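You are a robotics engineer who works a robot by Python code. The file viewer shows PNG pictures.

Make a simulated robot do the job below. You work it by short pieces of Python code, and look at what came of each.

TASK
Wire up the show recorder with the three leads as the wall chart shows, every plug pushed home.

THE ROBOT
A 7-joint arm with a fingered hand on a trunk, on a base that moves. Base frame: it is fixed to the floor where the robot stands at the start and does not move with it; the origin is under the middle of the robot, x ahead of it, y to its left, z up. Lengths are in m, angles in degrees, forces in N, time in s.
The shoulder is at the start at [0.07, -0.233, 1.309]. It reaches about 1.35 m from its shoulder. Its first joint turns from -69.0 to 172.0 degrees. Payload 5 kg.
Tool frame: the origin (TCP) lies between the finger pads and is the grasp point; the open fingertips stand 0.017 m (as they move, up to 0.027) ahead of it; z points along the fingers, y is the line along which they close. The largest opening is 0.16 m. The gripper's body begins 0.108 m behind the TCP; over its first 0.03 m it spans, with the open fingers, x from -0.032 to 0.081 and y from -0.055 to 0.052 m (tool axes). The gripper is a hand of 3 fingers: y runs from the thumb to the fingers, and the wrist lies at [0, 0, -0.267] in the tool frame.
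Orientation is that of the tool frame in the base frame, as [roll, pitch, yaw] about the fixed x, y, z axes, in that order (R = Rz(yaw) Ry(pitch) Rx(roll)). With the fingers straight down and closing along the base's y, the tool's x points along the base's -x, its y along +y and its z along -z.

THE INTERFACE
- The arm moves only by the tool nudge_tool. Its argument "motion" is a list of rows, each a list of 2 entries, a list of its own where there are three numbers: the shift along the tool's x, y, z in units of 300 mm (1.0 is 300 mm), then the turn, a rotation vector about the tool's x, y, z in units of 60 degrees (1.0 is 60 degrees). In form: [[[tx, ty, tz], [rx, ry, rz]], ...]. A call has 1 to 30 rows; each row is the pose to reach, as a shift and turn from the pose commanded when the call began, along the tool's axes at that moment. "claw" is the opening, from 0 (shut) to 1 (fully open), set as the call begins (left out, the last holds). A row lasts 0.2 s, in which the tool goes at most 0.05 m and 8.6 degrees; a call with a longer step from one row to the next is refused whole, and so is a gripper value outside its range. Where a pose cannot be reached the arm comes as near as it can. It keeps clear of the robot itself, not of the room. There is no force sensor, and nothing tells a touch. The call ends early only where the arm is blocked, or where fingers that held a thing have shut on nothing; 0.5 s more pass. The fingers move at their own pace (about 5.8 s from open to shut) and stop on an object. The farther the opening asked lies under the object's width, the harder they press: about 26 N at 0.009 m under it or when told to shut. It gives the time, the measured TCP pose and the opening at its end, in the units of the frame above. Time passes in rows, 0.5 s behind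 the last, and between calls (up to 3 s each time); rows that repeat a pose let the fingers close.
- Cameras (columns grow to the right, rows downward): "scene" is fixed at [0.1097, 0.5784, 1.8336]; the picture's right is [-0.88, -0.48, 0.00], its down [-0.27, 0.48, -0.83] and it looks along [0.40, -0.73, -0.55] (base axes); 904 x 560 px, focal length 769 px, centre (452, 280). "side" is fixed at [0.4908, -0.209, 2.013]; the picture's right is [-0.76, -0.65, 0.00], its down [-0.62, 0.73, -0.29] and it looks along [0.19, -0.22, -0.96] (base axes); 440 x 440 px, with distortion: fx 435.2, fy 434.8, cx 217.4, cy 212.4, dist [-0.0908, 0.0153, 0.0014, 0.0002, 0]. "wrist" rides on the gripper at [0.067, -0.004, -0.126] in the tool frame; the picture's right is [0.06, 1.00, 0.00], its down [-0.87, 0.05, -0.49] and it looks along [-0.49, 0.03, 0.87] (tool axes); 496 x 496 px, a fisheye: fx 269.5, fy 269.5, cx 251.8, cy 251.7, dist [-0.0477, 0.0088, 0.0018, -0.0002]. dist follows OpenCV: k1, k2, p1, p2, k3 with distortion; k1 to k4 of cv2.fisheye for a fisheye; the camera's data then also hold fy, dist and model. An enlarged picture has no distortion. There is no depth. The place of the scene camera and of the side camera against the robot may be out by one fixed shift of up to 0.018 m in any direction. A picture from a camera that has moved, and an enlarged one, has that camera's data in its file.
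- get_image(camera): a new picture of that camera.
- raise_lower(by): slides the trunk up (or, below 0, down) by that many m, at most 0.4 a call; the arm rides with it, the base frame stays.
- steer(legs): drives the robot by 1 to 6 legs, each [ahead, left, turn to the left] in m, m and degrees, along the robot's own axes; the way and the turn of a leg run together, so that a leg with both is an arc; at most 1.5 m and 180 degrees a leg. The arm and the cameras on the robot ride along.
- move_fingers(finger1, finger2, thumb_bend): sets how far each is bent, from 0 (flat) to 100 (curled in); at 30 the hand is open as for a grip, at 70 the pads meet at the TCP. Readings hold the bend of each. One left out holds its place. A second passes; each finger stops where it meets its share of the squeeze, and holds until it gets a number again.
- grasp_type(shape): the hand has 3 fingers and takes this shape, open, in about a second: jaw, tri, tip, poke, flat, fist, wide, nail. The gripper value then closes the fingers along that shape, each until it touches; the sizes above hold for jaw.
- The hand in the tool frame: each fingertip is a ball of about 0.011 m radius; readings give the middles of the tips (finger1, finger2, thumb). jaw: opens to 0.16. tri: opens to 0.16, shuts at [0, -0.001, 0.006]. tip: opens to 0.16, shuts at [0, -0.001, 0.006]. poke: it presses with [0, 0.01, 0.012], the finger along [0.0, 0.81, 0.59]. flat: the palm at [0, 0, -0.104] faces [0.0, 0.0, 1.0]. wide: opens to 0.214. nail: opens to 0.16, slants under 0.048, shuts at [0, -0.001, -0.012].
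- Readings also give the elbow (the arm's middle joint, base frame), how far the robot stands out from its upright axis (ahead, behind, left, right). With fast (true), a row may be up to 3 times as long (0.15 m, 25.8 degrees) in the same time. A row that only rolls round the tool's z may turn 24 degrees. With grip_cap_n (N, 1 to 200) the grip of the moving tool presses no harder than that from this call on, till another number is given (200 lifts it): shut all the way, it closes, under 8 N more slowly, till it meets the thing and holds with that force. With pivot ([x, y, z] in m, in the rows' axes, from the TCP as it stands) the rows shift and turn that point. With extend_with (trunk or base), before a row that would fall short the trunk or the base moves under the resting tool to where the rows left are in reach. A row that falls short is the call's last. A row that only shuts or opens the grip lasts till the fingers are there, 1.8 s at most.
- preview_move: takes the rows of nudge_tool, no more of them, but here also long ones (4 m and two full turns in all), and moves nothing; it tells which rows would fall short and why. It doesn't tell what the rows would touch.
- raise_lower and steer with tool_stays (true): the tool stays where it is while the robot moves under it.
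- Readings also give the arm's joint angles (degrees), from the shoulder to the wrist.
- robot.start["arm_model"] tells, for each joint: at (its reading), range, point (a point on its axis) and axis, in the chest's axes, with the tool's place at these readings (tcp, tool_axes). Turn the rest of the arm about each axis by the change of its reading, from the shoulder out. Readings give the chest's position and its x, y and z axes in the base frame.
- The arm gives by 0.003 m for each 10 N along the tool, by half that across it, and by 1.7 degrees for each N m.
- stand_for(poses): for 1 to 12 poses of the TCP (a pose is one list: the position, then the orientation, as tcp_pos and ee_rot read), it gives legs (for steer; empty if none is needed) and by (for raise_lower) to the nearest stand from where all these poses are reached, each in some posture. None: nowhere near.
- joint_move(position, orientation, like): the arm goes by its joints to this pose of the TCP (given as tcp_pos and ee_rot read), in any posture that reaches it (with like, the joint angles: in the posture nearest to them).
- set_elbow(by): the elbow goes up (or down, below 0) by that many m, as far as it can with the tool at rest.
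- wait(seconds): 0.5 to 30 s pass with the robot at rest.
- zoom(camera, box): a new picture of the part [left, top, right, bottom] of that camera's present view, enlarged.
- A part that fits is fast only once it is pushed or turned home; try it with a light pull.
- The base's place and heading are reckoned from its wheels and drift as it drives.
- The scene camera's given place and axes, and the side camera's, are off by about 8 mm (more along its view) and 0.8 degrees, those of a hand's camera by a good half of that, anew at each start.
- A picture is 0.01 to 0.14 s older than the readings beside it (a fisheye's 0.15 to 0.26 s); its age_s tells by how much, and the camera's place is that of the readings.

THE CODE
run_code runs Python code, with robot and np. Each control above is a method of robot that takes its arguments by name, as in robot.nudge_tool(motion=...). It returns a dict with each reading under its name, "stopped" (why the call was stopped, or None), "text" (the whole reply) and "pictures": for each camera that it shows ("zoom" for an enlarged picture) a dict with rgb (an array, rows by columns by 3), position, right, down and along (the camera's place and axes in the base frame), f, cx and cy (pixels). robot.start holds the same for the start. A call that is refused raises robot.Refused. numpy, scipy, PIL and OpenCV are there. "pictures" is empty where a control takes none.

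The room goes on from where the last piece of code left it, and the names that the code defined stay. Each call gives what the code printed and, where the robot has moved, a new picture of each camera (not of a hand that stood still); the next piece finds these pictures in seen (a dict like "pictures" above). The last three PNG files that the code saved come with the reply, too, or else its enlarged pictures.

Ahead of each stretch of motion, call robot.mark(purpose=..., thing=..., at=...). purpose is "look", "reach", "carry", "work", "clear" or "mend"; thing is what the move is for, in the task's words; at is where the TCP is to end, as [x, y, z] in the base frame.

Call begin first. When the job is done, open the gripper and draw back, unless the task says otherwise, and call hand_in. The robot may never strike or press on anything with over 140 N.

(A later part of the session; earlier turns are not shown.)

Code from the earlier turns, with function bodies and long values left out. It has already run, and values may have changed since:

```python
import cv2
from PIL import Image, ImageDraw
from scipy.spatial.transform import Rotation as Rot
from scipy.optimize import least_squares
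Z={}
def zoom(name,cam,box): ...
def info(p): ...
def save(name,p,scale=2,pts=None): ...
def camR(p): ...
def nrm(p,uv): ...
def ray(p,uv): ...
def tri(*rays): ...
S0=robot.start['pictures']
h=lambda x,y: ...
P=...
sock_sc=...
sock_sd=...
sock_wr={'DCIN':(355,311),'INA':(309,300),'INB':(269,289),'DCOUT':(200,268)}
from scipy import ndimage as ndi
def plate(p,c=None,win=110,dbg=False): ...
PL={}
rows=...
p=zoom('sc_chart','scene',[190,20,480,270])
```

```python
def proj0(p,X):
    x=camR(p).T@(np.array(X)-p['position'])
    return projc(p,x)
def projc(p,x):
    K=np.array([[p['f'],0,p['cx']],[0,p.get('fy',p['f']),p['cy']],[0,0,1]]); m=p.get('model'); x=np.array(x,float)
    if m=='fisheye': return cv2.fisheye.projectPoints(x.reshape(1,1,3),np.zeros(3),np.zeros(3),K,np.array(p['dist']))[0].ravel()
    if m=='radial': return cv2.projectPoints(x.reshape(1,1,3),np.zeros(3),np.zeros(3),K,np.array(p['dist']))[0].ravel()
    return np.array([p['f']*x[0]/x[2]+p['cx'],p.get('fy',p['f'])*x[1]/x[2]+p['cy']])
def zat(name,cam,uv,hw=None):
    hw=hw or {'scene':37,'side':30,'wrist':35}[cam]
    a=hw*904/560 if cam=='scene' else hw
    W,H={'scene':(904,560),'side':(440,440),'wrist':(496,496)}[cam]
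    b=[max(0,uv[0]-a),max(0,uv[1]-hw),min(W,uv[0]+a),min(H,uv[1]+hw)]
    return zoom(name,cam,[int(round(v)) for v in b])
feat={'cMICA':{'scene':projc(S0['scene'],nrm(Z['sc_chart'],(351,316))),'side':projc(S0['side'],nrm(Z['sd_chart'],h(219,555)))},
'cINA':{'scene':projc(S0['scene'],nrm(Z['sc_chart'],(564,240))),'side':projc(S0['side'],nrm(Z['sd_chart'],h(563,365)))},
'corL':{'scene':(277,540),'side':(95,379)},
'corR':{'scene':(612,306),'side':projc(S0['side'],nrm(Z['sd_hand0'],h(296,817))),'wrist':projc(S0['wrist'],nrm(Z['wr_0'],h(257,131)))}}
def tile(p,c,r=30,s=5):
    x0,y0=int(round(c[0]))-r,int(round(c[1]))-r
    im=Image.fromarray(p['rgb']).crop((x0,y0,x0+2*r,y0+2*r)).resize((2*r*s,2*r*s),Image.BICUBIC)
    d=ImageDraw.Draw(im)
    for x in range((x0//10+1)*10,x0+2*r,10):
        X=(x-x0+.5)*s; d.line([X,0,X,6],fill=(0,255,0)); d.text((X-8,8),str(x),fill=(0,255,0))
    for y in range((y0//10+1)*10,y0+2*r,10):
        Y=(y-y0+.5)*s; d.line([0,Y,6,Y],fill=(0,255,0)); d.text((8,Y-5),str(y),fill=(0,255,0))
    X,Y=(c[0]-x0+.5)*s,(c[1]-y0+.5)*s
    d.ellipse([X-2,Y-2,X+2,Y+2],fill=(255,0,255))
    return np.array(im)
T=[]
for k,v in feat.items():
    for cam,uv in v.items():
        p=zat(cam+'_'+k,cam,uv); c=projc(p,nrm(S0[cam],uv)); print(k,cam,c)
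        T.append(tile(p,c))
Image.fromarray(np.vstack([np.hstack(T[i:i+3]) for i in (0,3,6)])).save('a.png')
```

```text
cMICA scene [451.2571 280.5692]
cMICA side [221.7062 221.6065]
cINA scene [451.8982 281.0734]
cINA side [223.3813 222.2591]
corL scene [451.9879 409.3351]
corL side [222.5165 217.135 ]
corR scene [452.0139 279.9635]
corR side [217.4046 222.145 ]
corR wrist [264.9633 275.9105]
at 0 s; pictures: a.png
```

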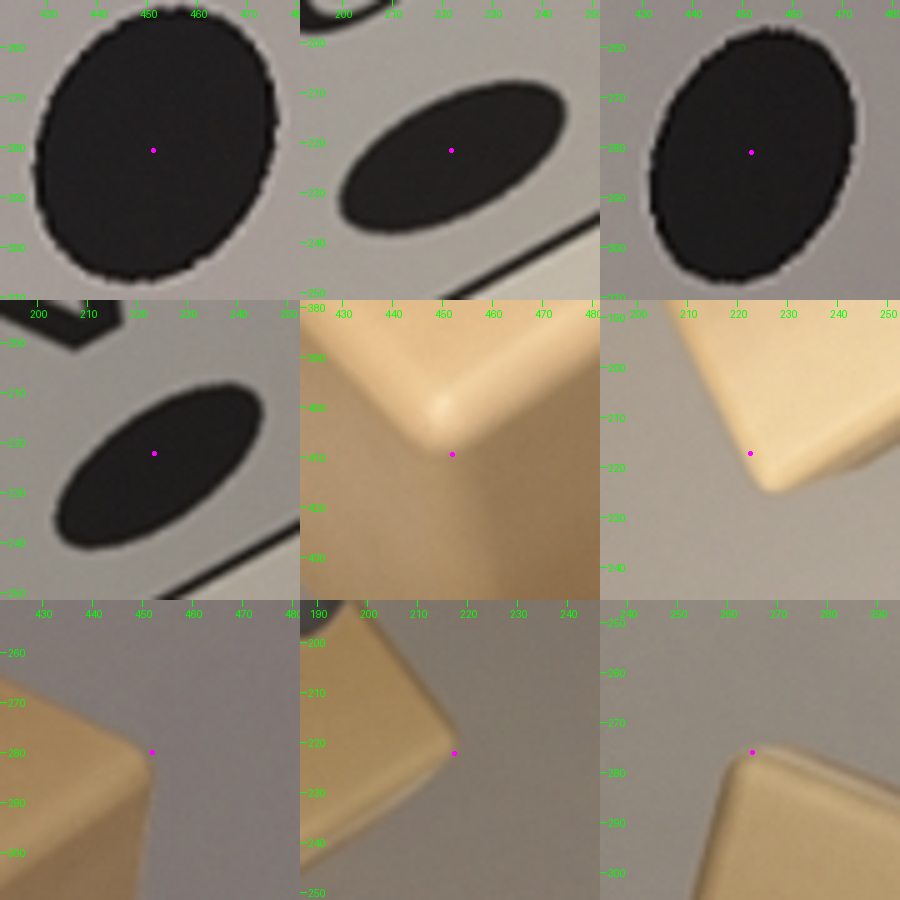

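```python
def eul(e): return Rot.from_euler('xyz',e,degrees=True).as_matrix()
def rv(v): return Rot.from_rotvec(v).as_matrix()
R0=eul(robot.start['ee_rot']); T0=np.array(robot.start['tcp_pos'])
WR_R=R0.T@camR(S0['wrist']); WR_T=R0.T@(S0['wrist']['position']-T0); print(WR_R,WR_T)
POSES={0:(T0,R0)}
SOCK=list(sock_sc)
OBS=[]  # cam, pose id, point, ray, sigma (rad)
def add(cam,pid,name,p,uv,spx): OBS.append((cam,pid,name,nrm(p,uv),spx/p['f']))
for (cam,k),(c,q) in PL.items(): add(cam,0,k,Z[cam+'_'+k],c,0.5)
for k,cam,uv,s in [('cMICA','scene',(451.6,279.5),.7),('cMICA','side',(221.9,223),.7),('cINA','scene',(452,281.8),.7),('cINA','side',(224.1,224.7),.7),
 ('corL','scene',(449.5,404),2),('corL','side',(226.5,223.5),1.5),('corR','scene',(449.5,282.5),2),('corR','side',(217,219.5),1.5),('corR','wrist',(263,277),1.5)]:
    add(cam,0,k,Z[cam+'_'+k],uv,s)
ft=robot.start['fingertips']
for i,uv in ((0,(401,446)),(1,(293,421)),(2,(555,196))): add('scene',0,('tool',tuple(ft[i])),Z['sc_hand1'],uv,5)
for i,uv in ((0,h(272,714)),(1,h(143,619))): add('side',0,('tool',tuple(ft[i])),Z['sd_hand0'],uv,4)
FREE={'cMICA':np.array([.9,-.3,1.25]),'cINA':np.array([.8,-.5,1.25]),'corL':np.array([.67,.06,.9]),'corR':np.array([.43,-.72,.9])}
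CAL={}
def wallax(yaw): return np.array([np.cos(yaw),np.sin(yaw),0]),np.array([-np.sin(yaw),np.cos(yaw),0])
def unpack(x):
    C={}
    C['scene']=(S0['scene']['position']+x[0:3],camR(S0['scene'])@rv(x[3:6]))
    C['side']=(S0['side']['position']+x[6:9],camR(S0['side'])@rv(x[9:12]))
    C['wr']=(WR_T+x[12:15],WR_R@rv(x[15:18]))
    C['yaw'],C['n'],C['z']=x[18:21]
    N,U=wallax(x[18]); C['N'],C['U']=N,U
    C['pts']={k:N*x[19]+U*x[21+i]+np.array([0,0,x[20]]) for i,k in enumerate(SOCK)}
    j=29
    for k in FREE: C['pts'][k]=x[j:j+3]; j+=3
    C['pose']={};C['dp']={}
    for k,(t,R) in POSES.items(): C['pose'][k]=(t+x[j:j+3],R@rv(x[j+3:j+6])); C['dp'][k]=x[j:j+6]; j+=6
    return C
def campose(C,cam,pid):
    if cam!='wrist': return C[cam]
    t,R=C['pose'][pid] if not isinstance(pid,tuple) else pid
    return t+R@C['wr'][0],R@C['wr'][1]
SP=[.0005,np.radians(.1)]
def resid(x,show=False):
    C=unpack(x); r=[]
    for cam,pid,name,d,s in OBS:
        o,R=campose(C,cam,pid)
        X=C['pose'][pid][0]+C['pose'][pid][1]@np.array(name[1]) if isinstance(name,tuple) else C['pts'][name]
        if isinstance(name,str) and name.startswith('T_'): X=C['pose'][pid][0]+C['pose'][pid][1]@X
        v=R.T@(X-o); L=np.linalg.norm(v); e=(v/L-d); r+=list(e/s)
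        if show and np.linalg.norm(e/s)>show: print(cam,pid,name,'err mm',round(np.linalg.norm(e)*L*1000,2),'sig',round(np.linalg.norm(e/s),1))
    r+=list(x[0:3]/.013)+list(x[3:6]/.012)+list(x[6:9]/.013)+list(x[9:12]/.012)+list(x[12:15]/.004)+list(x[15:18]/.007)
    for k,d in C['dp'].items(): r+=list(d[:3]/SP[0])+list(d[3:]/SP[1])
    p=C['pts']
    r+=[(p['corL'][2]-p['corR'][2])/.0003,(p['cMICA'][2]-p['cINA'][2])/.0001,(p['corL']-p['corR'])@C['N']/.0003,(p['cMICA']-p['cINA'])@C['N']/.0001]
    return np.array(r)
def BA(show=2):
    global CAL,N,U,SOL
    N_,U_=wallax(np.radians(-18))
    x=np.r_[np.zeros(18),np.radians(-18),.865,.99,np.linspace(.2,-.48,8),np.concatenate(list(FREE.values())),np.zeros(6*len(POSES))]
    if 'x' in CAL: x[:29]=CAL['x'][:29]
    SOL=least_squares(resid,x,x_scale=1e-3,loss='soft_l1',f_scale=3); x=SOL.x
    CAL=unpack(x); CAL['x']=x; N,U=CAL['N'],CAL['U']
    for k in FREE: FREE[k]=CAL['pts'][k].copy()
    resid(x,show)
    sd=np.sqrt(np.diag(np.linalg.pinv(SOL.jac.T@SOL.jac)))
    print('cost',round(SOL.cost,1),'n',len(OBS))
    for nm,i in (('scene',0),('side',6),('wrist',12)): print(nm,x[i:i+3],np.degrees(x[i+3:i+6]).round(2),'+-',sd[i:i+3])
    print('yaw',np.degrees(x[18]).round(2),'n,z',x[19:21],'+-',np.degrees(sd[18]).round(2),sd[19:22],'u',x[21:29])
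BA()
def W(X): return np.array([X@N,X@U,X[2]])
def B(w): return N*w[0]+U*w[1]+np.array([0,0,w[2]])
for k,v in CAL['pts'].items(): print(k,v,W(v))
def cray(cam,p,uv,pid=0):
    o,R=campose(CAL,cam,pid); return o,R@nrm(p,uv)
for k,v in list(P.items())[:6]:
    X,e=tri(*[cray(c,*a) for c,a in zip(('scene','side','wrist'),v)]); print(k,W(X),e)
```

```text
[[ 0.063  -0.8684 -0.4918]
 [ 0.998   0.0546  0.0314]
 [-0.0004 -0.4928  0.8701]] [ 0.0669 -0.0049 -0.1274]
cost 5.1 n 34
scene [-0.0042  0.0057 -0.012 ] [-0.17  0.98  0.13] +- [0.0069 0.0088 0.0063]
side [-0.0044  0.0116 -0.0043] [ 0.11 -0.34 -0.32] +- [0.0045 0.0035 0.0057]
wrist [0.0035 0.002  0.0011] [0.23 0.26 0.13] +- [0.0024 0.0024 0.002 ]
yaw -17.22 n,z [0.8515 0.9836] +- 0.27 [0.0035 0.0034 0.0052] u [ 0.1844  0.0618 -0.0066 -0.0831 -0.1555 -0.2732 -0.3637 -0.4994]
OUT [ 0.8679 -0.0759  0.9836] [0.8515 0.1844 0.9836]
MICA [ 0.8316 -0.193   0.9836] [0.8515 0.0618 0.9836]
MICB [ 0.8114 -0.2583  0.9836] [ 0.8515 -0.0066  0.9836]
VIDEO [ 0.7887 -0.3313  0.9836] [ 0.8515 -0.0831  0.9836]
DCIN [ 0.7673 -0.4006  0.9836] [ 0.8515 -0.1555  0.9836]
INA [ 0.7325 -0.513   0.9836] [ 0.8515 -0.2732  0.9836]
INB [ 0.7057 -0.5994  0.9836] [ 0.8515 -0.3637  0.9836]
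DCOUT [ 0.6655 -0.729   0.9836] [ 0.8515 -0.4994  0.9836]
cMICA [ 0.8556 -0.2911  1.2987] [ 0.9034 -0.0249  1.2987]
cINA [ 0.7966 -0.4814  1.2987] [ 0.9034 -0.224   1.2987]
corL [0.6556 0.0678 0.8968] [0.6062 0.2588 0.8968]
corR [ 0.4122 -0.7179  0.8968] [ 0.6062 -0.5637  0.8968]
yLtip [0.7785 0.2359 0.9041] [0.0001, 0.0001]
rLtip [0.7296 0.0825 0.9047] [0.0001, 0.0001]
bLtip [0.7125 0.2273 0.9043] [0.0002, 0.0002]
yRtip [ 0.7798 -0.4056  0.9048] [0.0005, 0.0004, 0.0005]
rRtip [ 0.7366 -0.5005  0.9054] [0.0001, 0.0005, 0.0006]
bRtip [ 0.6418 -0.3492  0.9052] [0.0004, 0.0008, 0.001]
at 0 s; pictures: none, as the robot has not moved
```

```python
def cproj(cam,p,X,pid=0):
    o,R=campose(CAL,cam,pid); return projc(p,R.T@(np.array(X)-o))
def ortho(cam,p,c,e1,e2,half=(.04,.02),res=.0001,pid=0,grid=.01):
    o,R=campose(CAL,cam,pid)
    a=np.arange(-half[0],half[0],res);b=np.arange(-half[1],half[1],res)
    X=np.array(c)+a[None,:,None]*np.array(e1)+b[:,None,None]*np.array(e2)
    v=(X-o)@R
    mx=(p['f']*v[...,0]/v[...,2]+p['cx']).astype(np.float32);my=(p['f']*v[...,1]/v[...,2]+p['cy']).astype(np.float32)
    im=cv2.remap(p['rgb'],mx,my,cv2.INTER_CUBIC)
    g=im.copy()
    for s in np.arange(-10,11)*grid:
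        i=int(round((s+half[0])/res)); j=int(round((s+half[1])/res))
        col=(255,0,255) if abs(s)<1e-9 else (0,255,0)
        if 0<=i<im.shape[1]: g[:,i]=col
        if 0<=j<im.shape[0]: g[j,:]=col
    return (0.6*im+0.4*g).astype(np.uint8)
pc={'yL':[.7785,.213,.904],'rL':[.7296,.045,.905],'bL':[.7125,.203,.905],'yR':[.7798,-.383,.904],'rR':[.7366,-.463,.905],'bR':[.6418,-.325,.905]}
for side,fn in (('L','a'),('R','b')):
    rows=[]
    for col in 'yrb':
        k=col+side; X=B(pc[k]); row=[]
        for cam in ('scene','side'):
            p=zat(cam+'_'+k,cam,cproj(cam,S0[cam],X))
            row.append(ortho(cam,p,X,-U,-N,half=(.045,.02),res=.000125))
        rows.append(np.hstack(row))
    Image.fromarray(np.vstack(rows)).save(fn+'.png')
rows=[]
for k in ('OUT','VIDEO','DCIN'):
    rows.append(ortho('scene',Z['scene_'+k],CAL['pts'][k],-U,[0,0,-1],half=(.02,.02),grid=.005))
Image.fromarray(np.hstack(rows)).save('c.png')
```

```text
at 0 s; pictures: a.png, b.png, c.png
```

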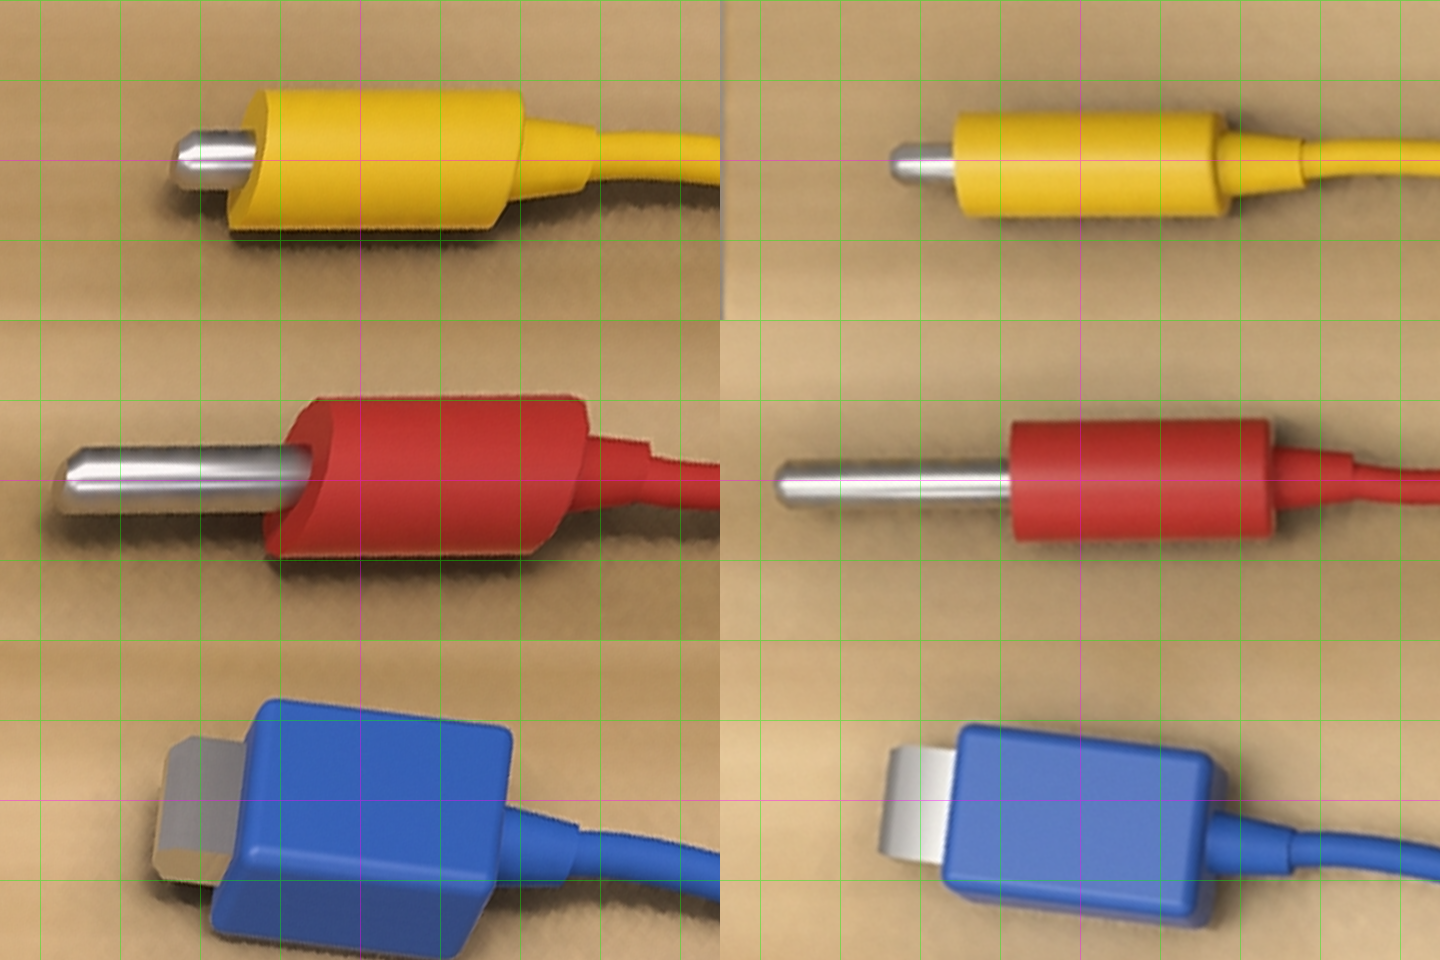

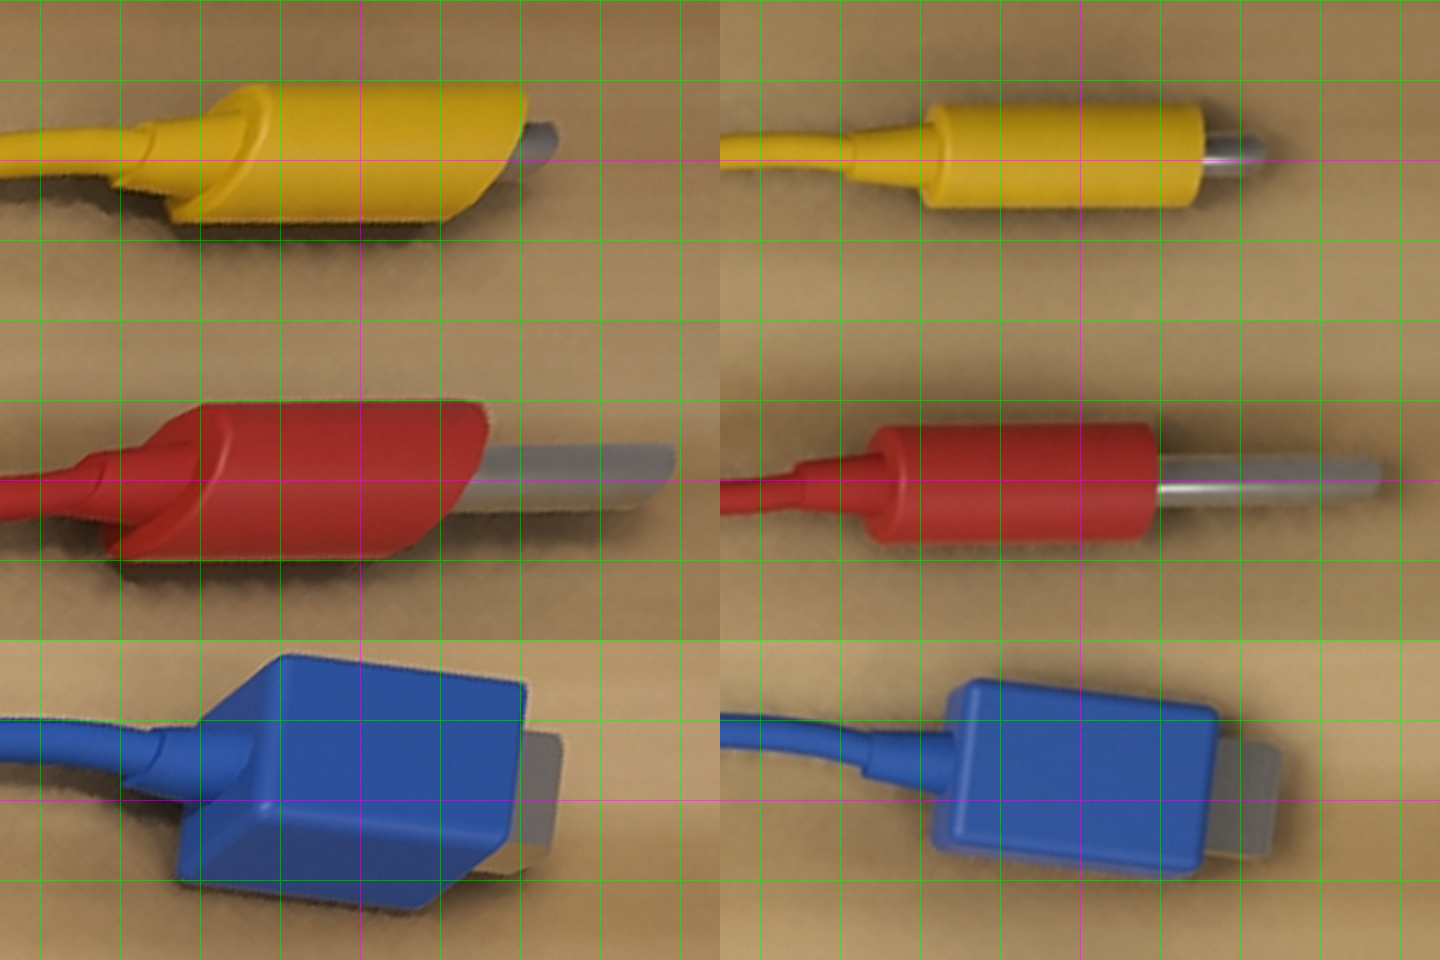

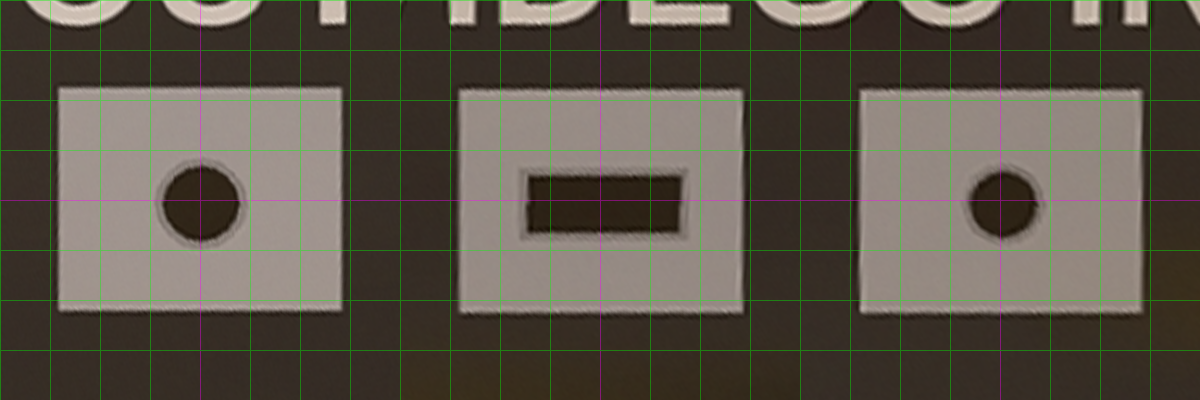

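```python
from scipy.spatial.transform import Slerp
from scipy.interpolate import CubicSpline, PchipInterpolator
K=np.array([0,0,1.])
CMD=[T0.copy(),eul([180,0,180])]
LAST=robot.start
def Rtool(yaw=0,lean=0,roll=0):
    # yaw: heading of tool -x, from the wall normal (left positive); lean: hand leans back from the plug tip; roll: about tool x
    Rb=np.array([-N,U,-K]).T
    return rv(K*np.radians(yaw))@Rb@rv(np.array([0,-np.radians(lean),0]))@rv(np.array([np.radians(roll),0,0]))
def rows_of(poses):
    t0,R0_=CMD
    return [[list(map(float,R0_.T@(t-t0)/.3)),list(map(float,Rot.from_matrix(R0_.T@R).as_rotvec()/np.radians(60)))] for t,R in poses]
def path(way,v=.035,w=7,nmin=2,ease=True):
    pts=[tuple(CMD)]+list(way)
    d=[max(np.linalg.norm(b[0]-a[0])/v,np.degrees(Rot.from_matrix(a[1].T@b[1]).magnitude())/w,1e-3) for a,b in zip(pts,pts[1:])]
    s=np.r_[0,np.cumsum(d)]
    ps=PchipInterpolator(s,np.array([W(p[0]) for p in pts]))
    rs=PchipInterpolator(s,np.array([Rot.from_matrix(CMD[1].T@p[1]).as_rotvec() for p in pts]))
    n=max(nmin,int(np.ceil(s[-1]*(1.2 if ease else 1))))
    while True:
        t=np.arange(1,n+1)/n
        if ease:
            a=.2; vv=1/(1-a)
            t=np.where(t<a,vv*t*t/(2*a),np.where(t>1-a,1-vv*(1-t)**2/(2*a),vv*(t-a/2)))
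        out=[(B(ps(x*s[-1])),CMD[1]@rv(rs(x*s[-1]))) for x in t]
        q=[tuple(CMD)]+out
        if all(np.linalg.norm(b[0]-a[0])<.049 and np.degrees(Rot.from_matrix(a[1].T@b[1]).magnitude())<8.4 for a,b in zip(q,q[1:])): return out
        n+=1
HIST=[]
def report(r):
    global LAST
    LAST=r; t=np.array(r['tcp_pos']);R=eul(r['ee_rot']); HIST.append((CMD[0].copy(),CMD[1].copy(),t,R))
    print('t',r['time'],'stopped',r['stopped'],'| tcp(n,u,z)',W(t),'err mm',(W(t-CMD[0])*1000).round(1),'rot err',np.degrees(Rot.from_matrix(CMD[1].T@R).as_rotvec()).round(2))
    print('  gap',r['finger_gap'],'bend',r['bend'],'tips',r['fingertips'],'q',r['joint angles'])
def run(poses,**kw):
    global CMD
    r=robot.nudge_tool(motion=rows_of(poses),**kw)
    CMD=[poses[-1][0].copy(),poses[-1][1].copy()]
    report(r)
    if r['stopped']: print(r['text'])
    return r
way=[(B([.67,-.10,1.16]),Rtool(50)),(B([.745,.203,.985]),Rtool(90))]
ps=path(way); print(len(ps))
print(robot.preview_move(motion=rows_of(ps))['text'])
test=[(B([.779,.203,.91]),Rtool(90)),(B([.82,-.155,.99]),Rtool(0)),(B([.735,-.45,.91]),Rtool(-90)),(B([.82,0,.99]),Rtool(0)),(B([.82,.184,.99]),Rtool(0))]
print(robot.preview_move(motion=rows_of(way+test))['text'])
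# device boxes
def onplane(cam,p,uv,ax,val,pid=0):
    o,d=cray(cam,p,uv,pid); return W(o+d*(val-o@ax)/(d@ax))
for nm,uv in dict(mic_tl=(180,374),mic_br=(255,387),rec_tl=(261,328),rec_br=(396,309),mon_tl=(404,213),mon_br=(477,266),bat_tl=(491,208),bat_br=(520,242)).items(): print(nm,onplane('scene',S0['scene'],uv,N,CAL['n']))
```

```text
26
would fall short: row 20, 21, 22, 23, 24, 25, 26 (row 20: joint 1, 2 at its end (1 is at the shoulder); short by 0.018 m and 2.0 degrees; another posture of the arm reaches the last pose; with extend_with the robot looks for a place from which the rows are in reach)
fingertips at the last pose, as now bent (base frame): [[0.68, -0.014, 0.979], [0.688, 0.015, 0.979], [0.858, -0.054, 0.981]]
would fall short: row 2, 3, 4, 7 (row 2: joint 1, 2 at its end (1 is at the shoulder); short by 0.135 m and 15.0 degrees; another posture of the arm reaches the last pose; with extend_with the robot looks for a place from which the rows are in reach)
fingertips at the last pose, as now bent (base frame): [[0.848, 0.024, 0.984], [0.877, 0.015, 0.984], [0.809, -0.155, 0.987]]
mic_tl [0.8515 0.2455 1.0493]
mic_br [0.8515 0.128  0.9501]
rec_tl [0.8515 0.0995 1.0596]
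rec_br [ 0.8515 -0.1886  0.9525]
mon_tl [ 0.8515 -0.2165  1.1519]
mon_br [ 0.8515 -0.4153  0.9496]
bat_tl [ 0.8515 -0.4522  1.0737]
bat_br [ 0.8515 -0.5531  0.951 ]
at 0 s; pictures: scene, wrist, side
```

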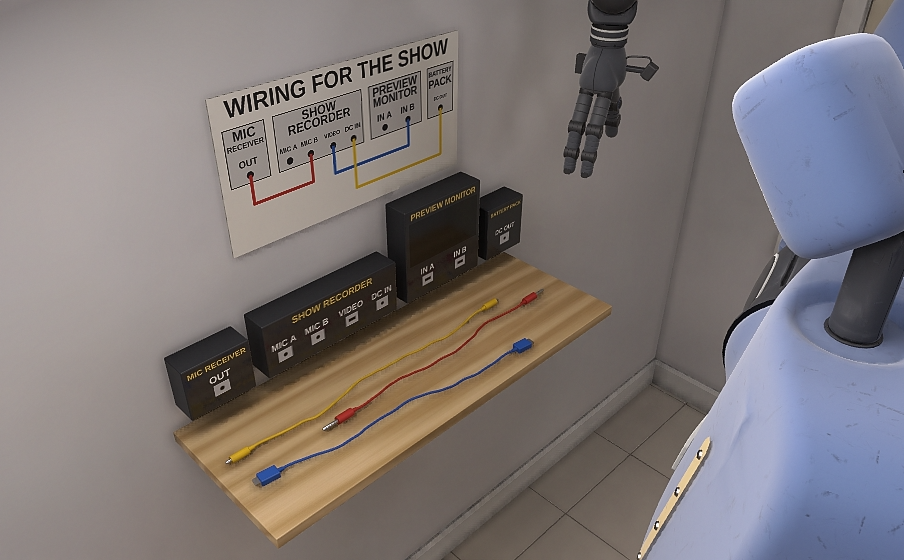

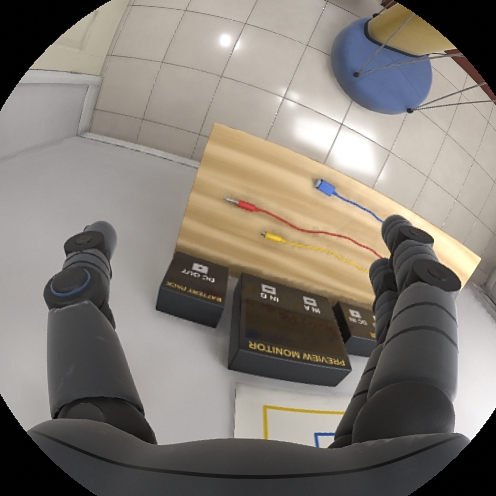

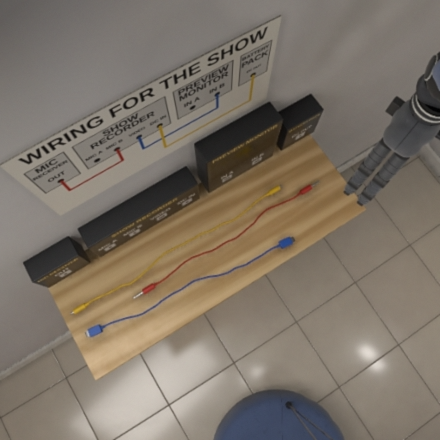

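```python
AM=robot.start['arm_model']
A_at=np.array(AM['at']);A_rg=np.array(AM['range']);A_p=np.array(AM['point']);A_ax=np.array(AM['axis']);A_ax/=np.linalg.norm(A_ax,axis=1)[:,None]
def rod(a,t):
    Kx=np.array([[0,-a[2],a[1]],[a[2],0,-a[0]],[-a[1],a[0],0]]); return np.eye(3)+np.sin(t)*Kx+(1-np.cos(t))*Kx@Kx
CH=[np.array(robot.start['chest position']),np.array(robot.start['chest axes']).T]
def fk(q,ch=None):
    t,R=ch or CH; pts=[];axs=[]
    for i in range(7):
        pts.append(t+R@A_p[i]); axs.append(R@A_ax[i])
        Ri=rod(A_ax[i],np.radians(q[i]-A_at[i])); t=t+R@(A_p[i]-Ri@A_p[i]); R=R@Ri
    return t+R@np.array(AM['tcp']),R@np.array(AM['tool_axes']).T,np.array(pts),np.array(axs)
def ik(t,R,q,ch=None,it=60):
    q=np.array(q,float)
    for _ in range(it):
        p,Rr,pts,axs=fk(q,ch)
        e=np.r_[t-p,.3*Rot.from_matrix(R@Rr.T).as_rotvec()]
        if np.linalg.norm(e)<2e-4: return q,True
        J=np.vstack([np.cross(axs,p-pts).T,.3*axs.T])
        dq=J.T@np.linalg.solve(J@J.T+1e-4*np.eye(6),e); dq*=min(1,.4/np.abs(dq).max())
        q=np.clip(q+np.degrees(dq),A_rg[:,0],A_rg[:,1])
    return q,False
rng=np.random.default_rng(0)
def sols(t,R,ch=None,n=120):
    out=[]
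    for _ in range(n):
        q,ok=ik(t,R,rng.uniform(A_rg[:,0],A_rg[:,1]),ch)
        if ok: out.append(q)
    return np.array(out)
def marg(q): return np.minimum(q-A_rg[:,0],A_rg[:,1]-q).min()
TG={'yL':(B([.779,.203,.91]),Rtool(90)),'OUT':(B([.82,.184,.99]),Rtool(0)),'DCIN':(B([.82,-.155,.99]),Rtool(0)),'rR':(B([.735,-.45,.91]),Rtool(-90)),'bR':(B([.644,-.32,.91]),Rtool(-95)),'DCOUT':(B([.82,-.5,.99]),Rtool(0))}
for k,(t,R) in TG.items():
    s=sols(t,R); print(k,len(s))
    s=s[np.argsort(s[:,2])]
    for q in s[::max(1,len(s)//10)]: print('   ',q.round(0),'m',marg(q).round(0),'elbow',W(fk(q)[2][3]).round(2),'j5',W(fk(q)[2][4]).round(2))
```

```text
yL 21
    [ 120.    6. -147.   96.  -34.   25.   15.] m 0.0 elbow [ 0.63 -0.09  1.56] j5 [0.74 0.19 1.26]
    [ 120.    6. -147.   96.  -34.   25.   15.] m 0.0 elbow [ 0.63 -0.09  1.56] j5 [0.74 0.19 1.26]
    [ 101.   20. -113.   92.  -71.   10.   -1.] m 13.0 elbow [ 0.69 -0.2   1.4 ] j5 [0.76 0.2  1.27]
    [ 100.   20. -111.   92.  -72.    9.   -2.] m 12.0 elbow [ 0.69 -0.2   1.39] j5 [0.76 0.2  1.27]
    [  96.   21. -105.   91.  -78.    6.   -4.] m 6.0 elbow [ 0.7  -0.21  1.36] j5 [0.77 0.2  1.27]
    [  93.   22. -100.   90.  -81.    3.   -5.] m 3.0 elbow [ 0.7  -0.21  1.33] j5 [0.77 0.2  1.27]
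    [  93.   22. -100.   90.  -81.    3.   -5.] m 3.0 elbow [ 0.7  -0.21  1.33] j5 [0.77 0.2  1.27]
    [ 91.  22. -96.  90. -84.   1.  -5.] m 0.0 elbow [ 0.7  -0.21  1.31] j5 [0.78 0.2  1.27]
    [ 91.  22. -96.  90. -84.   1.  -5.] m 0.0 elbow [ 0.7  -0.21  1.31] j5 [0.78 0.2  1.27]
    [ 91.  22. -96.  90. -84.   1.  -5.] m 0.0 elbow [ 0.7  -0.21  1.31] j5 [0.78 0.2  1.27]
    [ 91.  22. -96.  90. -84.   1.  -5.] m 0.0 elbow [ 0.7  -0.21  1.31] j5 [0.78 0.2  1.27]
OUT 24
    [ 125.    8. -147.   93.  -37.   32.  100.] m 0.0 elbow [ 0.61 -0.11  1.6 ] j5 [0.77 0.18 1.34]
    [ 117.   15. -131.   91.  -56.   26.   91.] m 16.0 elbow [ 0.65 -0.17  1.54] j5 [0.78 0.18 1.34]
    [ 112.   19. -121.   90.  -66.   21.   87.] m 18.0 elbow [ 0.67 -0.2   1.49] j5 [0.79 0.19 1.34]
    [ 106.   21. -111.   88.  -75.   15.   83.] m 9.0 elbow [ 0.68 -0.21  1.44] j5 [0.8  0.19 1.35]
    [ 103.   22. -106.   88.  -79.   13.   82.] m 5.0 elbow [ 0.69 -0.22  1.42] j5 [0.8  0.19 1.35]
    [ 101.   23. -102.   87.  -82.   10.   81.] m 2.0 elbow [ 0.69 -0.22  1.4 ] j5 [0.8  0.19 1.35]
    [  99.   23. -100.   87.  -84.    9.   81.] m 0.0 elbow [ 0.69 -0.22  1.39] j5 [0.81 0.19 1.35]
    [  99.   23. -100.   87.  -84.    9.   81.] m 0.0 elbow [ 0.69 -0.22  1.39] j5 [0.81 0.19 1.35]
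    [  99.   23. -100.   87.  -84.    9.   81.] m 0.0 elbow [ 0.69 -0.22  1.39] j5 [0.81 0.19 1.35]
    [  99.   23. -100.   87.  -84.    9.   81.] m 0.0 elbow [ 0.69 -0.22  1.39] j5 [0.81 0.19 1.35]
    [  99.   23. -100.   87.  -84.    9.   81.] m 0.0 elbow [ 0.69 -0.22  1.39] j5 [0.81 0.19 1.35]
    [  99.   23. -100.   87.  -84.    9.   81.] m 0.0 elbow [ 0.69 -0.22  1.39] j5 [0.81 0.19 1.35]
DCIN 46
    [ 130.   43. -147.  107.  -56.   19.   73.] m 0.0 elbow [ 0.58 -0.45  1.56] j5 [ 0.79 -0.15  1.35]
    [ 121.   49. -131.  106.  -69.   15.   69.] m 15.0 elbow [ 0.59 -0.49  1.49] j5 [ 0.8  -0.15  1.35]
    [ 105.   55. -106.  104.  -84.    7.   66.] m 0.0 elbow [ 0.6  -0.52  1.39] j5 [ 0.81 -0.15  1.35]
    [ 105.   55. -106.  104.  -84.    7.   66.] m 0.0 elbow [ 0.6  -0.52  1.39] j5 [ 0.81 -0.15  1.35]
    [-44. 147.  17. 108. -39.  24.  79.] m 0.0 elbow [ 0.57 -0.38  1.63] j5 [ 0.78 -0.15  1.34]
    [-44. 147.  17. 108. -39.  24.  79.] m 0.0 elbow [ 0.57 -0.38  1.63] j5 [ 0.78 -0.15  1.34]
    [-44. 147.  17. 108. -39.  24.  79.] m 0.0 elbow [ 0.57 -0.38  1.63] j5 [ 0.78 -0.15  1.34]
    [-47. 141.  27. 107. -50.  21.  75.] m 6.0 elbow [ 0.57 -0.42  1.59] j5 [ 0.79 -0.15  1.34]
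    [-49. 139.  31. 107. -54.  20.  74.] m 8.0 elbow [ 0.58 -0.44  1.57] j5 [ 0.79 -0.15  1.35]
    [-56. 132.  44. 106. -65.  16.  70.] m 10.0 elbow [ 0.58 -0.48  1.51] j5 [ 0.8  -0.15  1.35]
    [-66. 128.  60. 105. -76.  11.  67.] m 0.0 elbow [ 0.59 -0.51  1.44] j5 [ 0.8  -0.15  1.35]
    [130. -10. 147. 108.  34.  25. 107.] m 0.0 elbow [0.54 0.01 1.64] j5 [ 0.78 -0.17  1.34]
rR 25
    [ 135.   80. -147.  109.  -76.    3.  133.] m 0.0 elbow [ 0.4  -0.69  1.37] j5 [ 0.73 -0.45  1.27]
    [ 107.   83. -114.  108.  -83.   -0.  131.] m 1.0 elbow [ 0.4  -0.7   1.32] j5 [ 0.74 -0.45  1.27]
    [-38. 147. -25. 113.  -8.  19. 155.] m 0.0 elbow [ 0.53 -0.41  1.65] j5 [ 0.71 -0.44  1.27]
    [-38. 147. -25. 113.  -8.  19. 155.] m 0.0 elbow [ 0.53 -0.41  1.65] j5 [ 0.71 -0.44  1.27]
    [-38. 147. -25. 113.  -8.  19. 155.] m 0.0 elbow [ 0.53 -0.41  1.65] j5 [ 0.71 -0.44  1.27]
    [-36. 143. -22. 113. -14.  18. 152.] m 4.0 elbow [ 0.51 -0.45  1.64] j5 [ 0.71 -0.44  1.27]
    [-31. 130. -12. 112. -33.  16. 145.] m 17.0 elbow [ 0.47 -0.55  1.6 ] j5 [ 0.71 -0.44  1.27]
    [-30. 111.   6. 110. -61.   9. 137.] m 23.0 elbow [ 0.42 -0.66  1.47] j5 [ 0.72 -0.44  1.27]
    [-45. 100.  33. 109. -76.   3. 133.] m 8.0 elbow [ 0.4  -0.69  1.37] j5 [ 0.73 -0.45  1.27]
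    [-53.  98.  43. 109. -79.   2. 132.] m 5.0 elbow [ 0.4  -0.7   1.35] j5 [ 0.73 -0.45  1.27]
    [129.  16. 139. 112.  24.  17. 166.] m 6.0 elbow [ 0.6  -0.24  1.63] j5 [ 0.71 -0.44  1.27]
    [135.  23. 146. 113.  10.  19. 161.] m 1.0 elbow [ 0.57 -0.32  1.65] j5 [ 0.71 -0.44  1.27]
    [136.  24. 147. 113.   8.  19. 160.] m 0.0 elbow [ 0.56 -0.33  1.65] j5 [ 0.71 -0.44  1.27]
bR 24
    [ 133.   74. -147.  127.  -72.   -0.  160.] m 0.0 elbow [ 0.44 -0.67  1.41] j5 [ 0.64 -0.32  1.27]
    [ 133.   74. -147.  127.  -72.   -0.  160.] m 0.0 elbow [ 0.44 -0.67  1.4 ] j5 [ 0.64 -0.32  1.27]
    [ 100.   80. -107.  126.  -83.   -3.  158.] m 1.0 elbow [ 0.43 -0.68  1.32] j5 [ 0.65 -0.32  1.27]
    [-35. 147. -14. 129. -17.   7. 168.] m 0.0 elbow [ 0.52 -0.41  1.67] j5 [ 0.63 -0.32  1.27]
    [-35. 147. -14. 129. -17.   7. 168.] m 0.0 elbow [ 0.52 -0.41  1.67] j5 [ 0.63 -0.32  1.27]
    [-35. 147. -14. 129. -17.   7. 168.] m 0.0 elbow [ 0.52 -0.41  1.67] j5 [ 0.63 -0.32  1.27]
    [-35. 145. -12. 128. -20.   7. 168.] m 2.0 elbow [ 0.51 -0.43  1.66] j5 [ 0.63 -0.32  1.27]
    [-33. 134.  -5. 128. -34.   6. 165.] m 7.0 elbow [ 0.49 -0.51  1.62] j5 [ 0.64 -0.32  1.27]
    [-34. 118.  10. 128. -55.   3. 162.] m 10.0 elbow [ 0.46 -0.62  1.51] j5 [ 0.64 -0.32  1.27]
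    [-57. 103.  47. 127. -77.  -1. 159.] m 7.0 elbow [ 0.43 -0.68  1.37] j5 [ 0.65 -0.32  1.27]
    [-66. 102.  57. 127. -80.  -2. 159.] m 0.0 elbow [ 0.43 -0.68  1.35] j5 [ 0.65 -0.32  1.27]
    [-66. 102.  57. 127. -80.  -2. 159.] m 0.0 elbow [ 0.43 -0.68  1.35] j5 [ 0.65 -0.32  1.27]
DCOUT 37
    [ 138.   73. -147.   95.  -79.   11.   33.] m 0.0 elbow [ 0.43 -0.67  1.42] j5 [ 0.81 -0.48  1.35]
    [-32. 141. -19. 100. -23.  32.  56.] m 6.0 elbow [ 0.49 -0.47  1.65] j5 [ 0.78 -0.47  1.34]
    [-29. 131.  -9.  99. -40.  28.  48.] m 16.0 elbow [ 0.47 -0.55  1.61] j5 [ 0.79 -0.47  1.34]
    [-29. 126.  -4.  98. -48.  26.  44.] m 21.0 elbow [ 0.46 -0.58  1.58] j5 [ 0.79 -0.47  1.34]
    [-34. 112.  18.  96. -70.  16.  36.] m 14.0 elbow [ 0.44 -0.65  1.47] j5 [ 0.8  -0.48  1.35]
    [ 99.   2.  95.  94.  84.   8. 101.] m 0.0 elbow [ 0.68 -0.1   1.39] j5 [ 0.81 -0.5   1.35]
    [ 99.   2.  95.  94.  84.   8. 101.] m 0.0 elbow [ 0.68 -0.1   1.39] j5 [ 0.81 -0.5   1.35]
    [ 99.   2.  95.  94.  84.   8. 101.] m 0.0 elbow [ 0.68 -0.1   1.39] j5 [ 0.81 -0.5   1.35]
    [101.   3.  98.  94.  81.  10. 100.] m 3.0 elbow [ 0.68 -0.1   1.41] j5 [ 0.8  -0.5   1.35]
    [110.   5. 109.  96.  68.  18.  96.] m 16.0 elbow [ 0.66 -0.12  1.49] j5 [ 0.79 -0.5   1.35]
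    [119.   8. 119.  98.  53.  24.  91.] m 28.0 elbow [ 0.64 -0.16  1.56] j5 [ 0.78 -0.5   1.34]
    [140.  25. 146. 101.   7.  33.  70.] m 1.0 elbow [ 0.54 -0.34  1.67] j5 [ 0.77 -0.48  1.34]
    [140.  26. 147. 101.   4.  33.  68.] m 0.0 elbow [ 0.54 -0.36  1.67] j5 [ 0.77 -0.48  1.34]
at 0 s; pictures: none, as the robot has not moved
```

```python
def best_in(t,R,seed,ch,n=25):
    b=None
    for i in range(n):
        q,ok=ik(t,R,np.clip(seed+rng.normal(0,20,7),A_rg[:,0],A_rg[:,1]),ch)
        if ok and np.abs(q[[0,2]]-seed[[0,2]]).max()<75 and (b is None or marg(q)>marg(b)): b=q
    return b
for fam,seed in (('A',np.array([-35,125,10,105,-50,15,70.])),('B',np.array([105,45,-120,95,-60,15,70.]))):
  for dz in (-.2,0,.1,.2):
    ch=[CH[0]+K*dz,CH[1]]; print(fam,dz)
    for k,(t,R) in TG.items():
        q=best_in(t,R,seed,ch)
        print('    ',k,None if q is None else (q.round(0),marg(q).round(0),W(fk(q,ch)[2][3]).round(2)))
def pose6(t,R): return list(map(float,t))+list(map(float,Rot.from_matrix(R).as_euler('xyz',degrees=True)))
print(robot.stand_for(poses=[pose6(*v) for v in TG.values()])['text'])
```

```text
A -0.2
     yL None
     OUT None
     DCIN (array([-39., 137.,  41., 103., -73.,  31.,  66.]), np.float64(10.0), array([ 0.52, -0.47,  1.42]))
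     rR (array([-10., 128.,  -7., 112., -58.,  28., 138.]), np.float64(19.0), array([ 0.36, -0.6 ,  1.44]))
     bR (array([-13., 118.,  15., 129., -73.,  22., 161.]), np.float64(11.0), array([ 0.37, -0.64,  1.37]))
     DCOUT (array([-16., 131.,  -2.,  95., -64.,  38.,  36.]), np.float64(16.0), array([ 0.39, -0.56,  1.45]))
A 0
     yL None
     OUT None
     DCIN (array([-51., 136.,  35., 107., -58.,  19.,  72.]), np.float64(11.0), array([ 0.58, -0.46,  1.55]))
     rR (array([-29., 117.,  -0., 111., -53.,  11., 139.]), np.float64(30.0), array([ 0.43, -0.63,  1.51]))
     bR (array([-45., 107.,  30., 127., -70.,   0., 160.]), np.float64(12.0), array([ 0.44, -0.66,  1.42]))
     DCOUT (array([-29., 120.,   4.,  97., -58.,  22.,  40.]), np.float64(26.0), array([ 0.44, -0.61,  1.54]))
A 0.1
     yL None
     OUT None
     DCIN (array([-58., 139.,  30., 105., -48.,  14.,  74.]), np.float64(8.0), array([ 0.61, -0.42,  1.61]))
     rR (array([-43., 120.,  -0., 108., -39.,   8., 141.]), np.float64(23.0), array([ 0.49, -0.6 ,  1.59]))
     bR (array([-52., 115.,  20., 123., -52.,  -5., 159.]), np.float64(13.0), array([ 0.49, -0.62,  1.53]))
     DCOUT (array([-40., 121.,   3.,  96., -47.,  19.,  43.]), np.float64(26.0), array([ 0.48, -0.6 ,  1.61]))
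A 0.2
     yL None
     OUT None
     DCIN (array([-64., 145.,  23., 102., -36.,  11.,  77.]), np.float64(2.0), array([ 0.65, -0.37,  1.68]))
     rR (array([-59., 123.,   4., 103., -30.,   5., 143.]), np.float64(7.0), array([ 0.54, -0.57,  1.63]))
     bR (array([-62., 131.,   5., 118., -26.,  -7., 163.]), np.float64(4.0), array([ 0.59, -0.5 ,  1.65]))
     DCOUT (array([-52., 129.,  -3.,  94., -27.,  19.,  51.]), np.float64(14.0), array([ 0.55, -0.53,  1.69]))
B -0.2
     yL (array([ 125.,   16., -126.,   94.,  -63.,   31.,    3.]), np.float64(21.0), array([ 0.62, -0.18,  1.4 ]))
     OUT (array([ 129.,   16., -127.,   88.,  -67.,   38.,   85.]), np.float64(17.0), array([ 0.59, -0.19,  1.44]))
     DCIN (array([ 138.,   45., -134.,  103.,  -77.,   30.,   65.]), np.float64(7.0), array([ 0.53, -0.48,  1.4 ]))
     rR None
     bR None
     DCOUT None
B 0
     yL (array([ 108.,   17., -124.,   93.,  -61.,   15.,    3.]), np.float64(23.0), array([ 0.68, -0.17,  1.46]))
     OUT (array([ 113.,   18., -124.,   90.,  -64.,   22.,   88.]), np.float64(20.0), array([ 0.66, -0.19,  1.5 ]))
     DCIN (array([ 121.,   50., -131.,  106.,  -69.,   14.,   69.]), np.float64(15.0), array([ 0.59, -0.49,  1.49]))
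     rR (array([ 130.,   81., -140.,  109.,  -78.,    2.,  132.]), np.float64(6.0), array([ 0.4 , -0.7 ,  1.36]))
     bR (array([ 125.,   76., -137.,  127.,  -76.,   -1.,  159.]), np.float64(8.0), array([ 0.43, -0.67,  1.38]))
     DCOUT (array([ 136.,   74., -143.,   94.,  -80.,   10.,   33.]), np.float64(4.0), array([ 0.43, -0.67,  1.41]))
B 0.1
     yL (array([  99.,   17., -123.,   89.,  -60.,    9.,    0.]), np.float64(24.0), array([ 0.69, -0.16,  1.47]))
     OUT (array([ 104.,   19., -122.,   88.,  -63.,   14.,   86.]), np.float64(21.0), array([ 0.69, -0.19,  1.52]))
     DCIN (array([ 110.,   50., -128.,  104.,  -65.,    7.,   68.]), np.float64(19.0), array([ 0.61, -0.49,  1.52]))
     rR (array([ 110.,   80., -131.,  105.,  -69.,   -2.,  131.]), np.float64(15.0), array([ 0.42, -0.69,  1.43]))
     bR (array([ 106.,   76., -129.,  123.,  -68.,   -9.,  156.]), np.float64(16.0), array([ 0.46, -0.66,  1.43]))
     DCOUT (array([ 119.,   76., -135.,   93.,  -74.,    6.,   33.]), np.float64(10.0), array([ 0.45, -0.67,  1.47]))
B 0.2
     yL (array([  90.,   16., -122.,   83.,  -59.,    3.,   -4.]), np.float64(25.0), array([ 0.7 , -0.15,  1.49]))
     OUT (array([  97.,   18., -123.,   84.,  -60.,    9.,   84.]), np.float64(24.0), array([ 0.7 , -0.17,  1.55]))
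     DCIN (array([ 100.,   50., -125.,  100.,  -61.,    2.,   66.]), np.float64(22.0), array([ 0.63, -0.48,  1.55]))
     rR (array([  90.,   77., -121.,  100.,  -59.,   -5.,  129.]), np.float64(25.0), array([ 0.45, -0.67,  1.49]))
     bR (array([  80.,   74., -111.,  116.,  -63.,  -16.,  151.]), np.float64(21.0), array([ 0.47, -0.66,  1.46]))
     DCOUT (array([ 103.,   75., -128.,   90.,  -65.,    4.,   32.]), np.float64(19.0), array([ 0.47, -0.66,  1.53]))
legs: []
by: 0.0
at 0 s; pictures: scene, wrist, side
```

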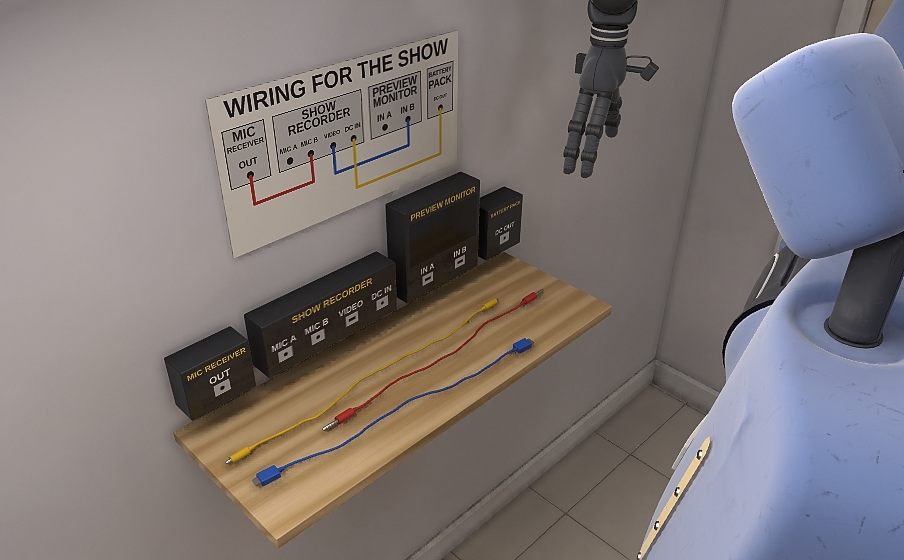

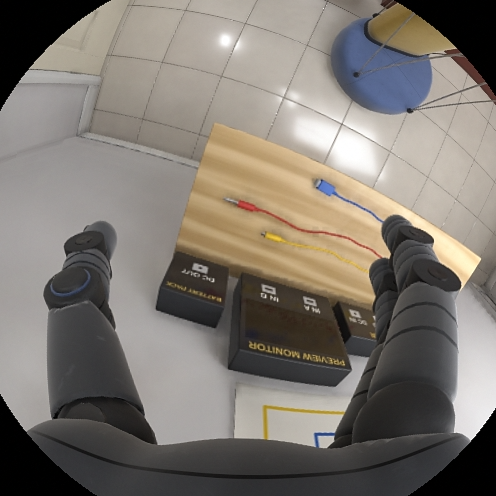

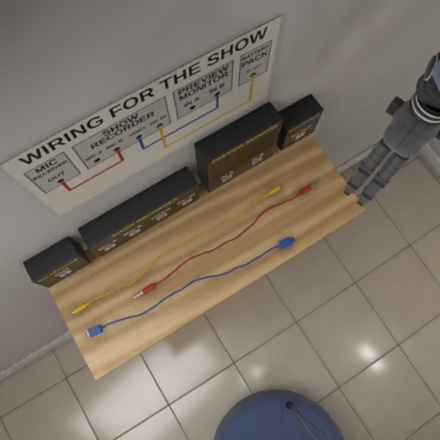

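```python
ch=[CH[0]+K*.2,CH[1]]
for tw in ([.68,.15,1.10],[.66,.05,1.15]):
    t1,R1=B(tw),Rtool(90)
    q1=best_in(t1,R1,np.array([95,25,-120,90,-60,5,0.]),ch); print(q1.round(0))
    for s in np.linspace(0,1,11):
        q=A_at+(q1-A_at)*s; p,R,pts,_=fk(q,ch)
        a=T0+K*.2; d=(t1-a)/np.linalg.norm(t1-a)
        print(round(s,1),W(p).round(2),'off line',np.linalg.norm(np.cross(p-a,d)).round(2),'z',W(R[:,2]).round(2),'elbow',W(pts[3]).round(2),'j5',W(pts[4]).round(2))
```

```text
[ 109.   22. -124.  110.  -60.    8.   12.]
0.0 [ 0.63 -0.48  1.47] off line 0.01 z [ 0. -0. -1.] elbow [ 0.23 -0.65  1.84] j5 [ 0.6  -0.43  1.81]
0.1 [ 0.64 -0.49  1.38] off line 0.07 z [-0.    0.17 -0.98] elbow [ 0.23 -0.71  1.74] j5 [ 0.61 -0.51  1.73]
0.2 [ 0.65 -0.45  1.29] off line 0.13 z [-0.03  0.33 -0.94] elbow [ 0.26 -0.74  1.64] j5 [ 0.63 -0.53  1.64]
0.3 [ 0.67 -0.38  1.22] off line 0.16 z [-0.07  0.45 -0.89] elbow [ 0.31 -0.74  1.55] j5 [ 0.67 -0.51  1.55]
0.4 [ 0.68 -0.28  1.16] off line 0.16 z [-0.14  0.52 -0.84] elbow [ 0.38 -0.71  1.48] j5 [ 0.7  -0.44  1.48]
0.5 [ 0.69 -0.16  1.13] off line 0.13 z [-0.21  0.54 -0.81] elbow [ 0.46 -0.66  1.43] j5 [ 0.74 -0.34  1.43]
0.6 [ 0.68 -0.05  1.11] off line 0.09 z [-0.27  0.51 -0.82] elbow [ 0.54 -0.59  1.43] j5 [ 0.75 -0.22  1.42]
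0.7 [0.67 0.04 1.11] off line 0.05 z [-0.3   0.42 -0.86] elbow [ 0.61 -0.5   1.45] j5 [ 0.75 -0.1   1.42]
0.8 [0.65 0.11 1.1 ] off line 0.03 z [-0.27  0.3  -0.92] elbow [ 0.66 -0.41  1.5 ] j5 [0.73 0.   1.43]
0.9 [0.65 0.14 1.09] off line 0.03 z [-0.17  0.15 -0.97] elbow [ 0.68 -0.32  1.58] j5 [0.7  0.09 1.45]
1.0 [0.68 0.15 1.1 ] off line 0.0 z [ 0.  0. -1.] elbow [ 0.68 -0.23  1.67] j5 [0.67 0.15 1.46]
[ 116.   33. -125.  121.  -62.    9.   11.]
0.0 [ 0.63 -0.48  1.47] off line 0.01 z [ 0. -0. -1.] elbow [ 0.23 -0.65  1.84] j5 [ 0.6  -0.43  1.81]
0.1 [ 0.63 -0.49  1.39] off line 0.07 z [-0.    0.16 -0.99] elbow [ 0.22 -0.7   1.75] j5 [ 0.6  -0.5   1.74]
0.2 [ 0.63 -0.46  1.31] off line 0.12 z [-0.02  0.3  -0.95] elbow [ 0.24 -0.74  1.65] j5 [ 0.61 -0.53  1.65]
0.3 [ 0.65 -0.39  1.24] off line 0.15 z [-0.06  0.41 -0.91] elbow [ 0.28 -0.74  1.57] j5 [ 0.64 -0.51  1.57]
0.4 [ 0.66 -0.3   1.19] off line 0.14 z [-0.12  0.49 -0.87] elbow [ 0.35 -0.72  1.5 ] j5 [ 0.67 -0.45  1.51]
0.5 [ 0.66 -0.2   1.16] off line 0.12 z [-0.18  0.51 -0.84] elbow [ 0.42 -0.68  1.47] j5 [ 0.7  -0.36  1.47]
0.6 [ 0.66 -0.1   1.15] off line 0.08 z [-0.23  0.48 -0.85] elbow [ 0.5  -0.63  1.46] j5 [ 0.71 -0.26  1.46]
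0.7 [ 0.65 -0.02  1.14] off line 0.04 z [-0.25  0.41 -0.88] elbow [ 0.57 -0.56  1.48] j5 [ 0.71 -0.16  1.47]
0.8 [0.64 0.03 1.14] off line 0.03 z [-0.23  0.29 -0.93] elbow [ 0.62 -0.49  1.54] j5 [ 0.69 -0.07  1.48]
0.9 [0.64 0.06 1.14] off line 0.02 z [-0.14  0.15 -0.98] elbow [ 0.65 -0.41  1.61] j5 [ 0.67 -0.    1.49]
1.0 [0.66 0.05 1.15] off line 0.0 z [ 0.  0. -1.] elbow [ 0.65 -0.33  1.7 ] j5 [0.65 0.05 1.51]
at 0 s; pictures: none, as the robot has not moved
```

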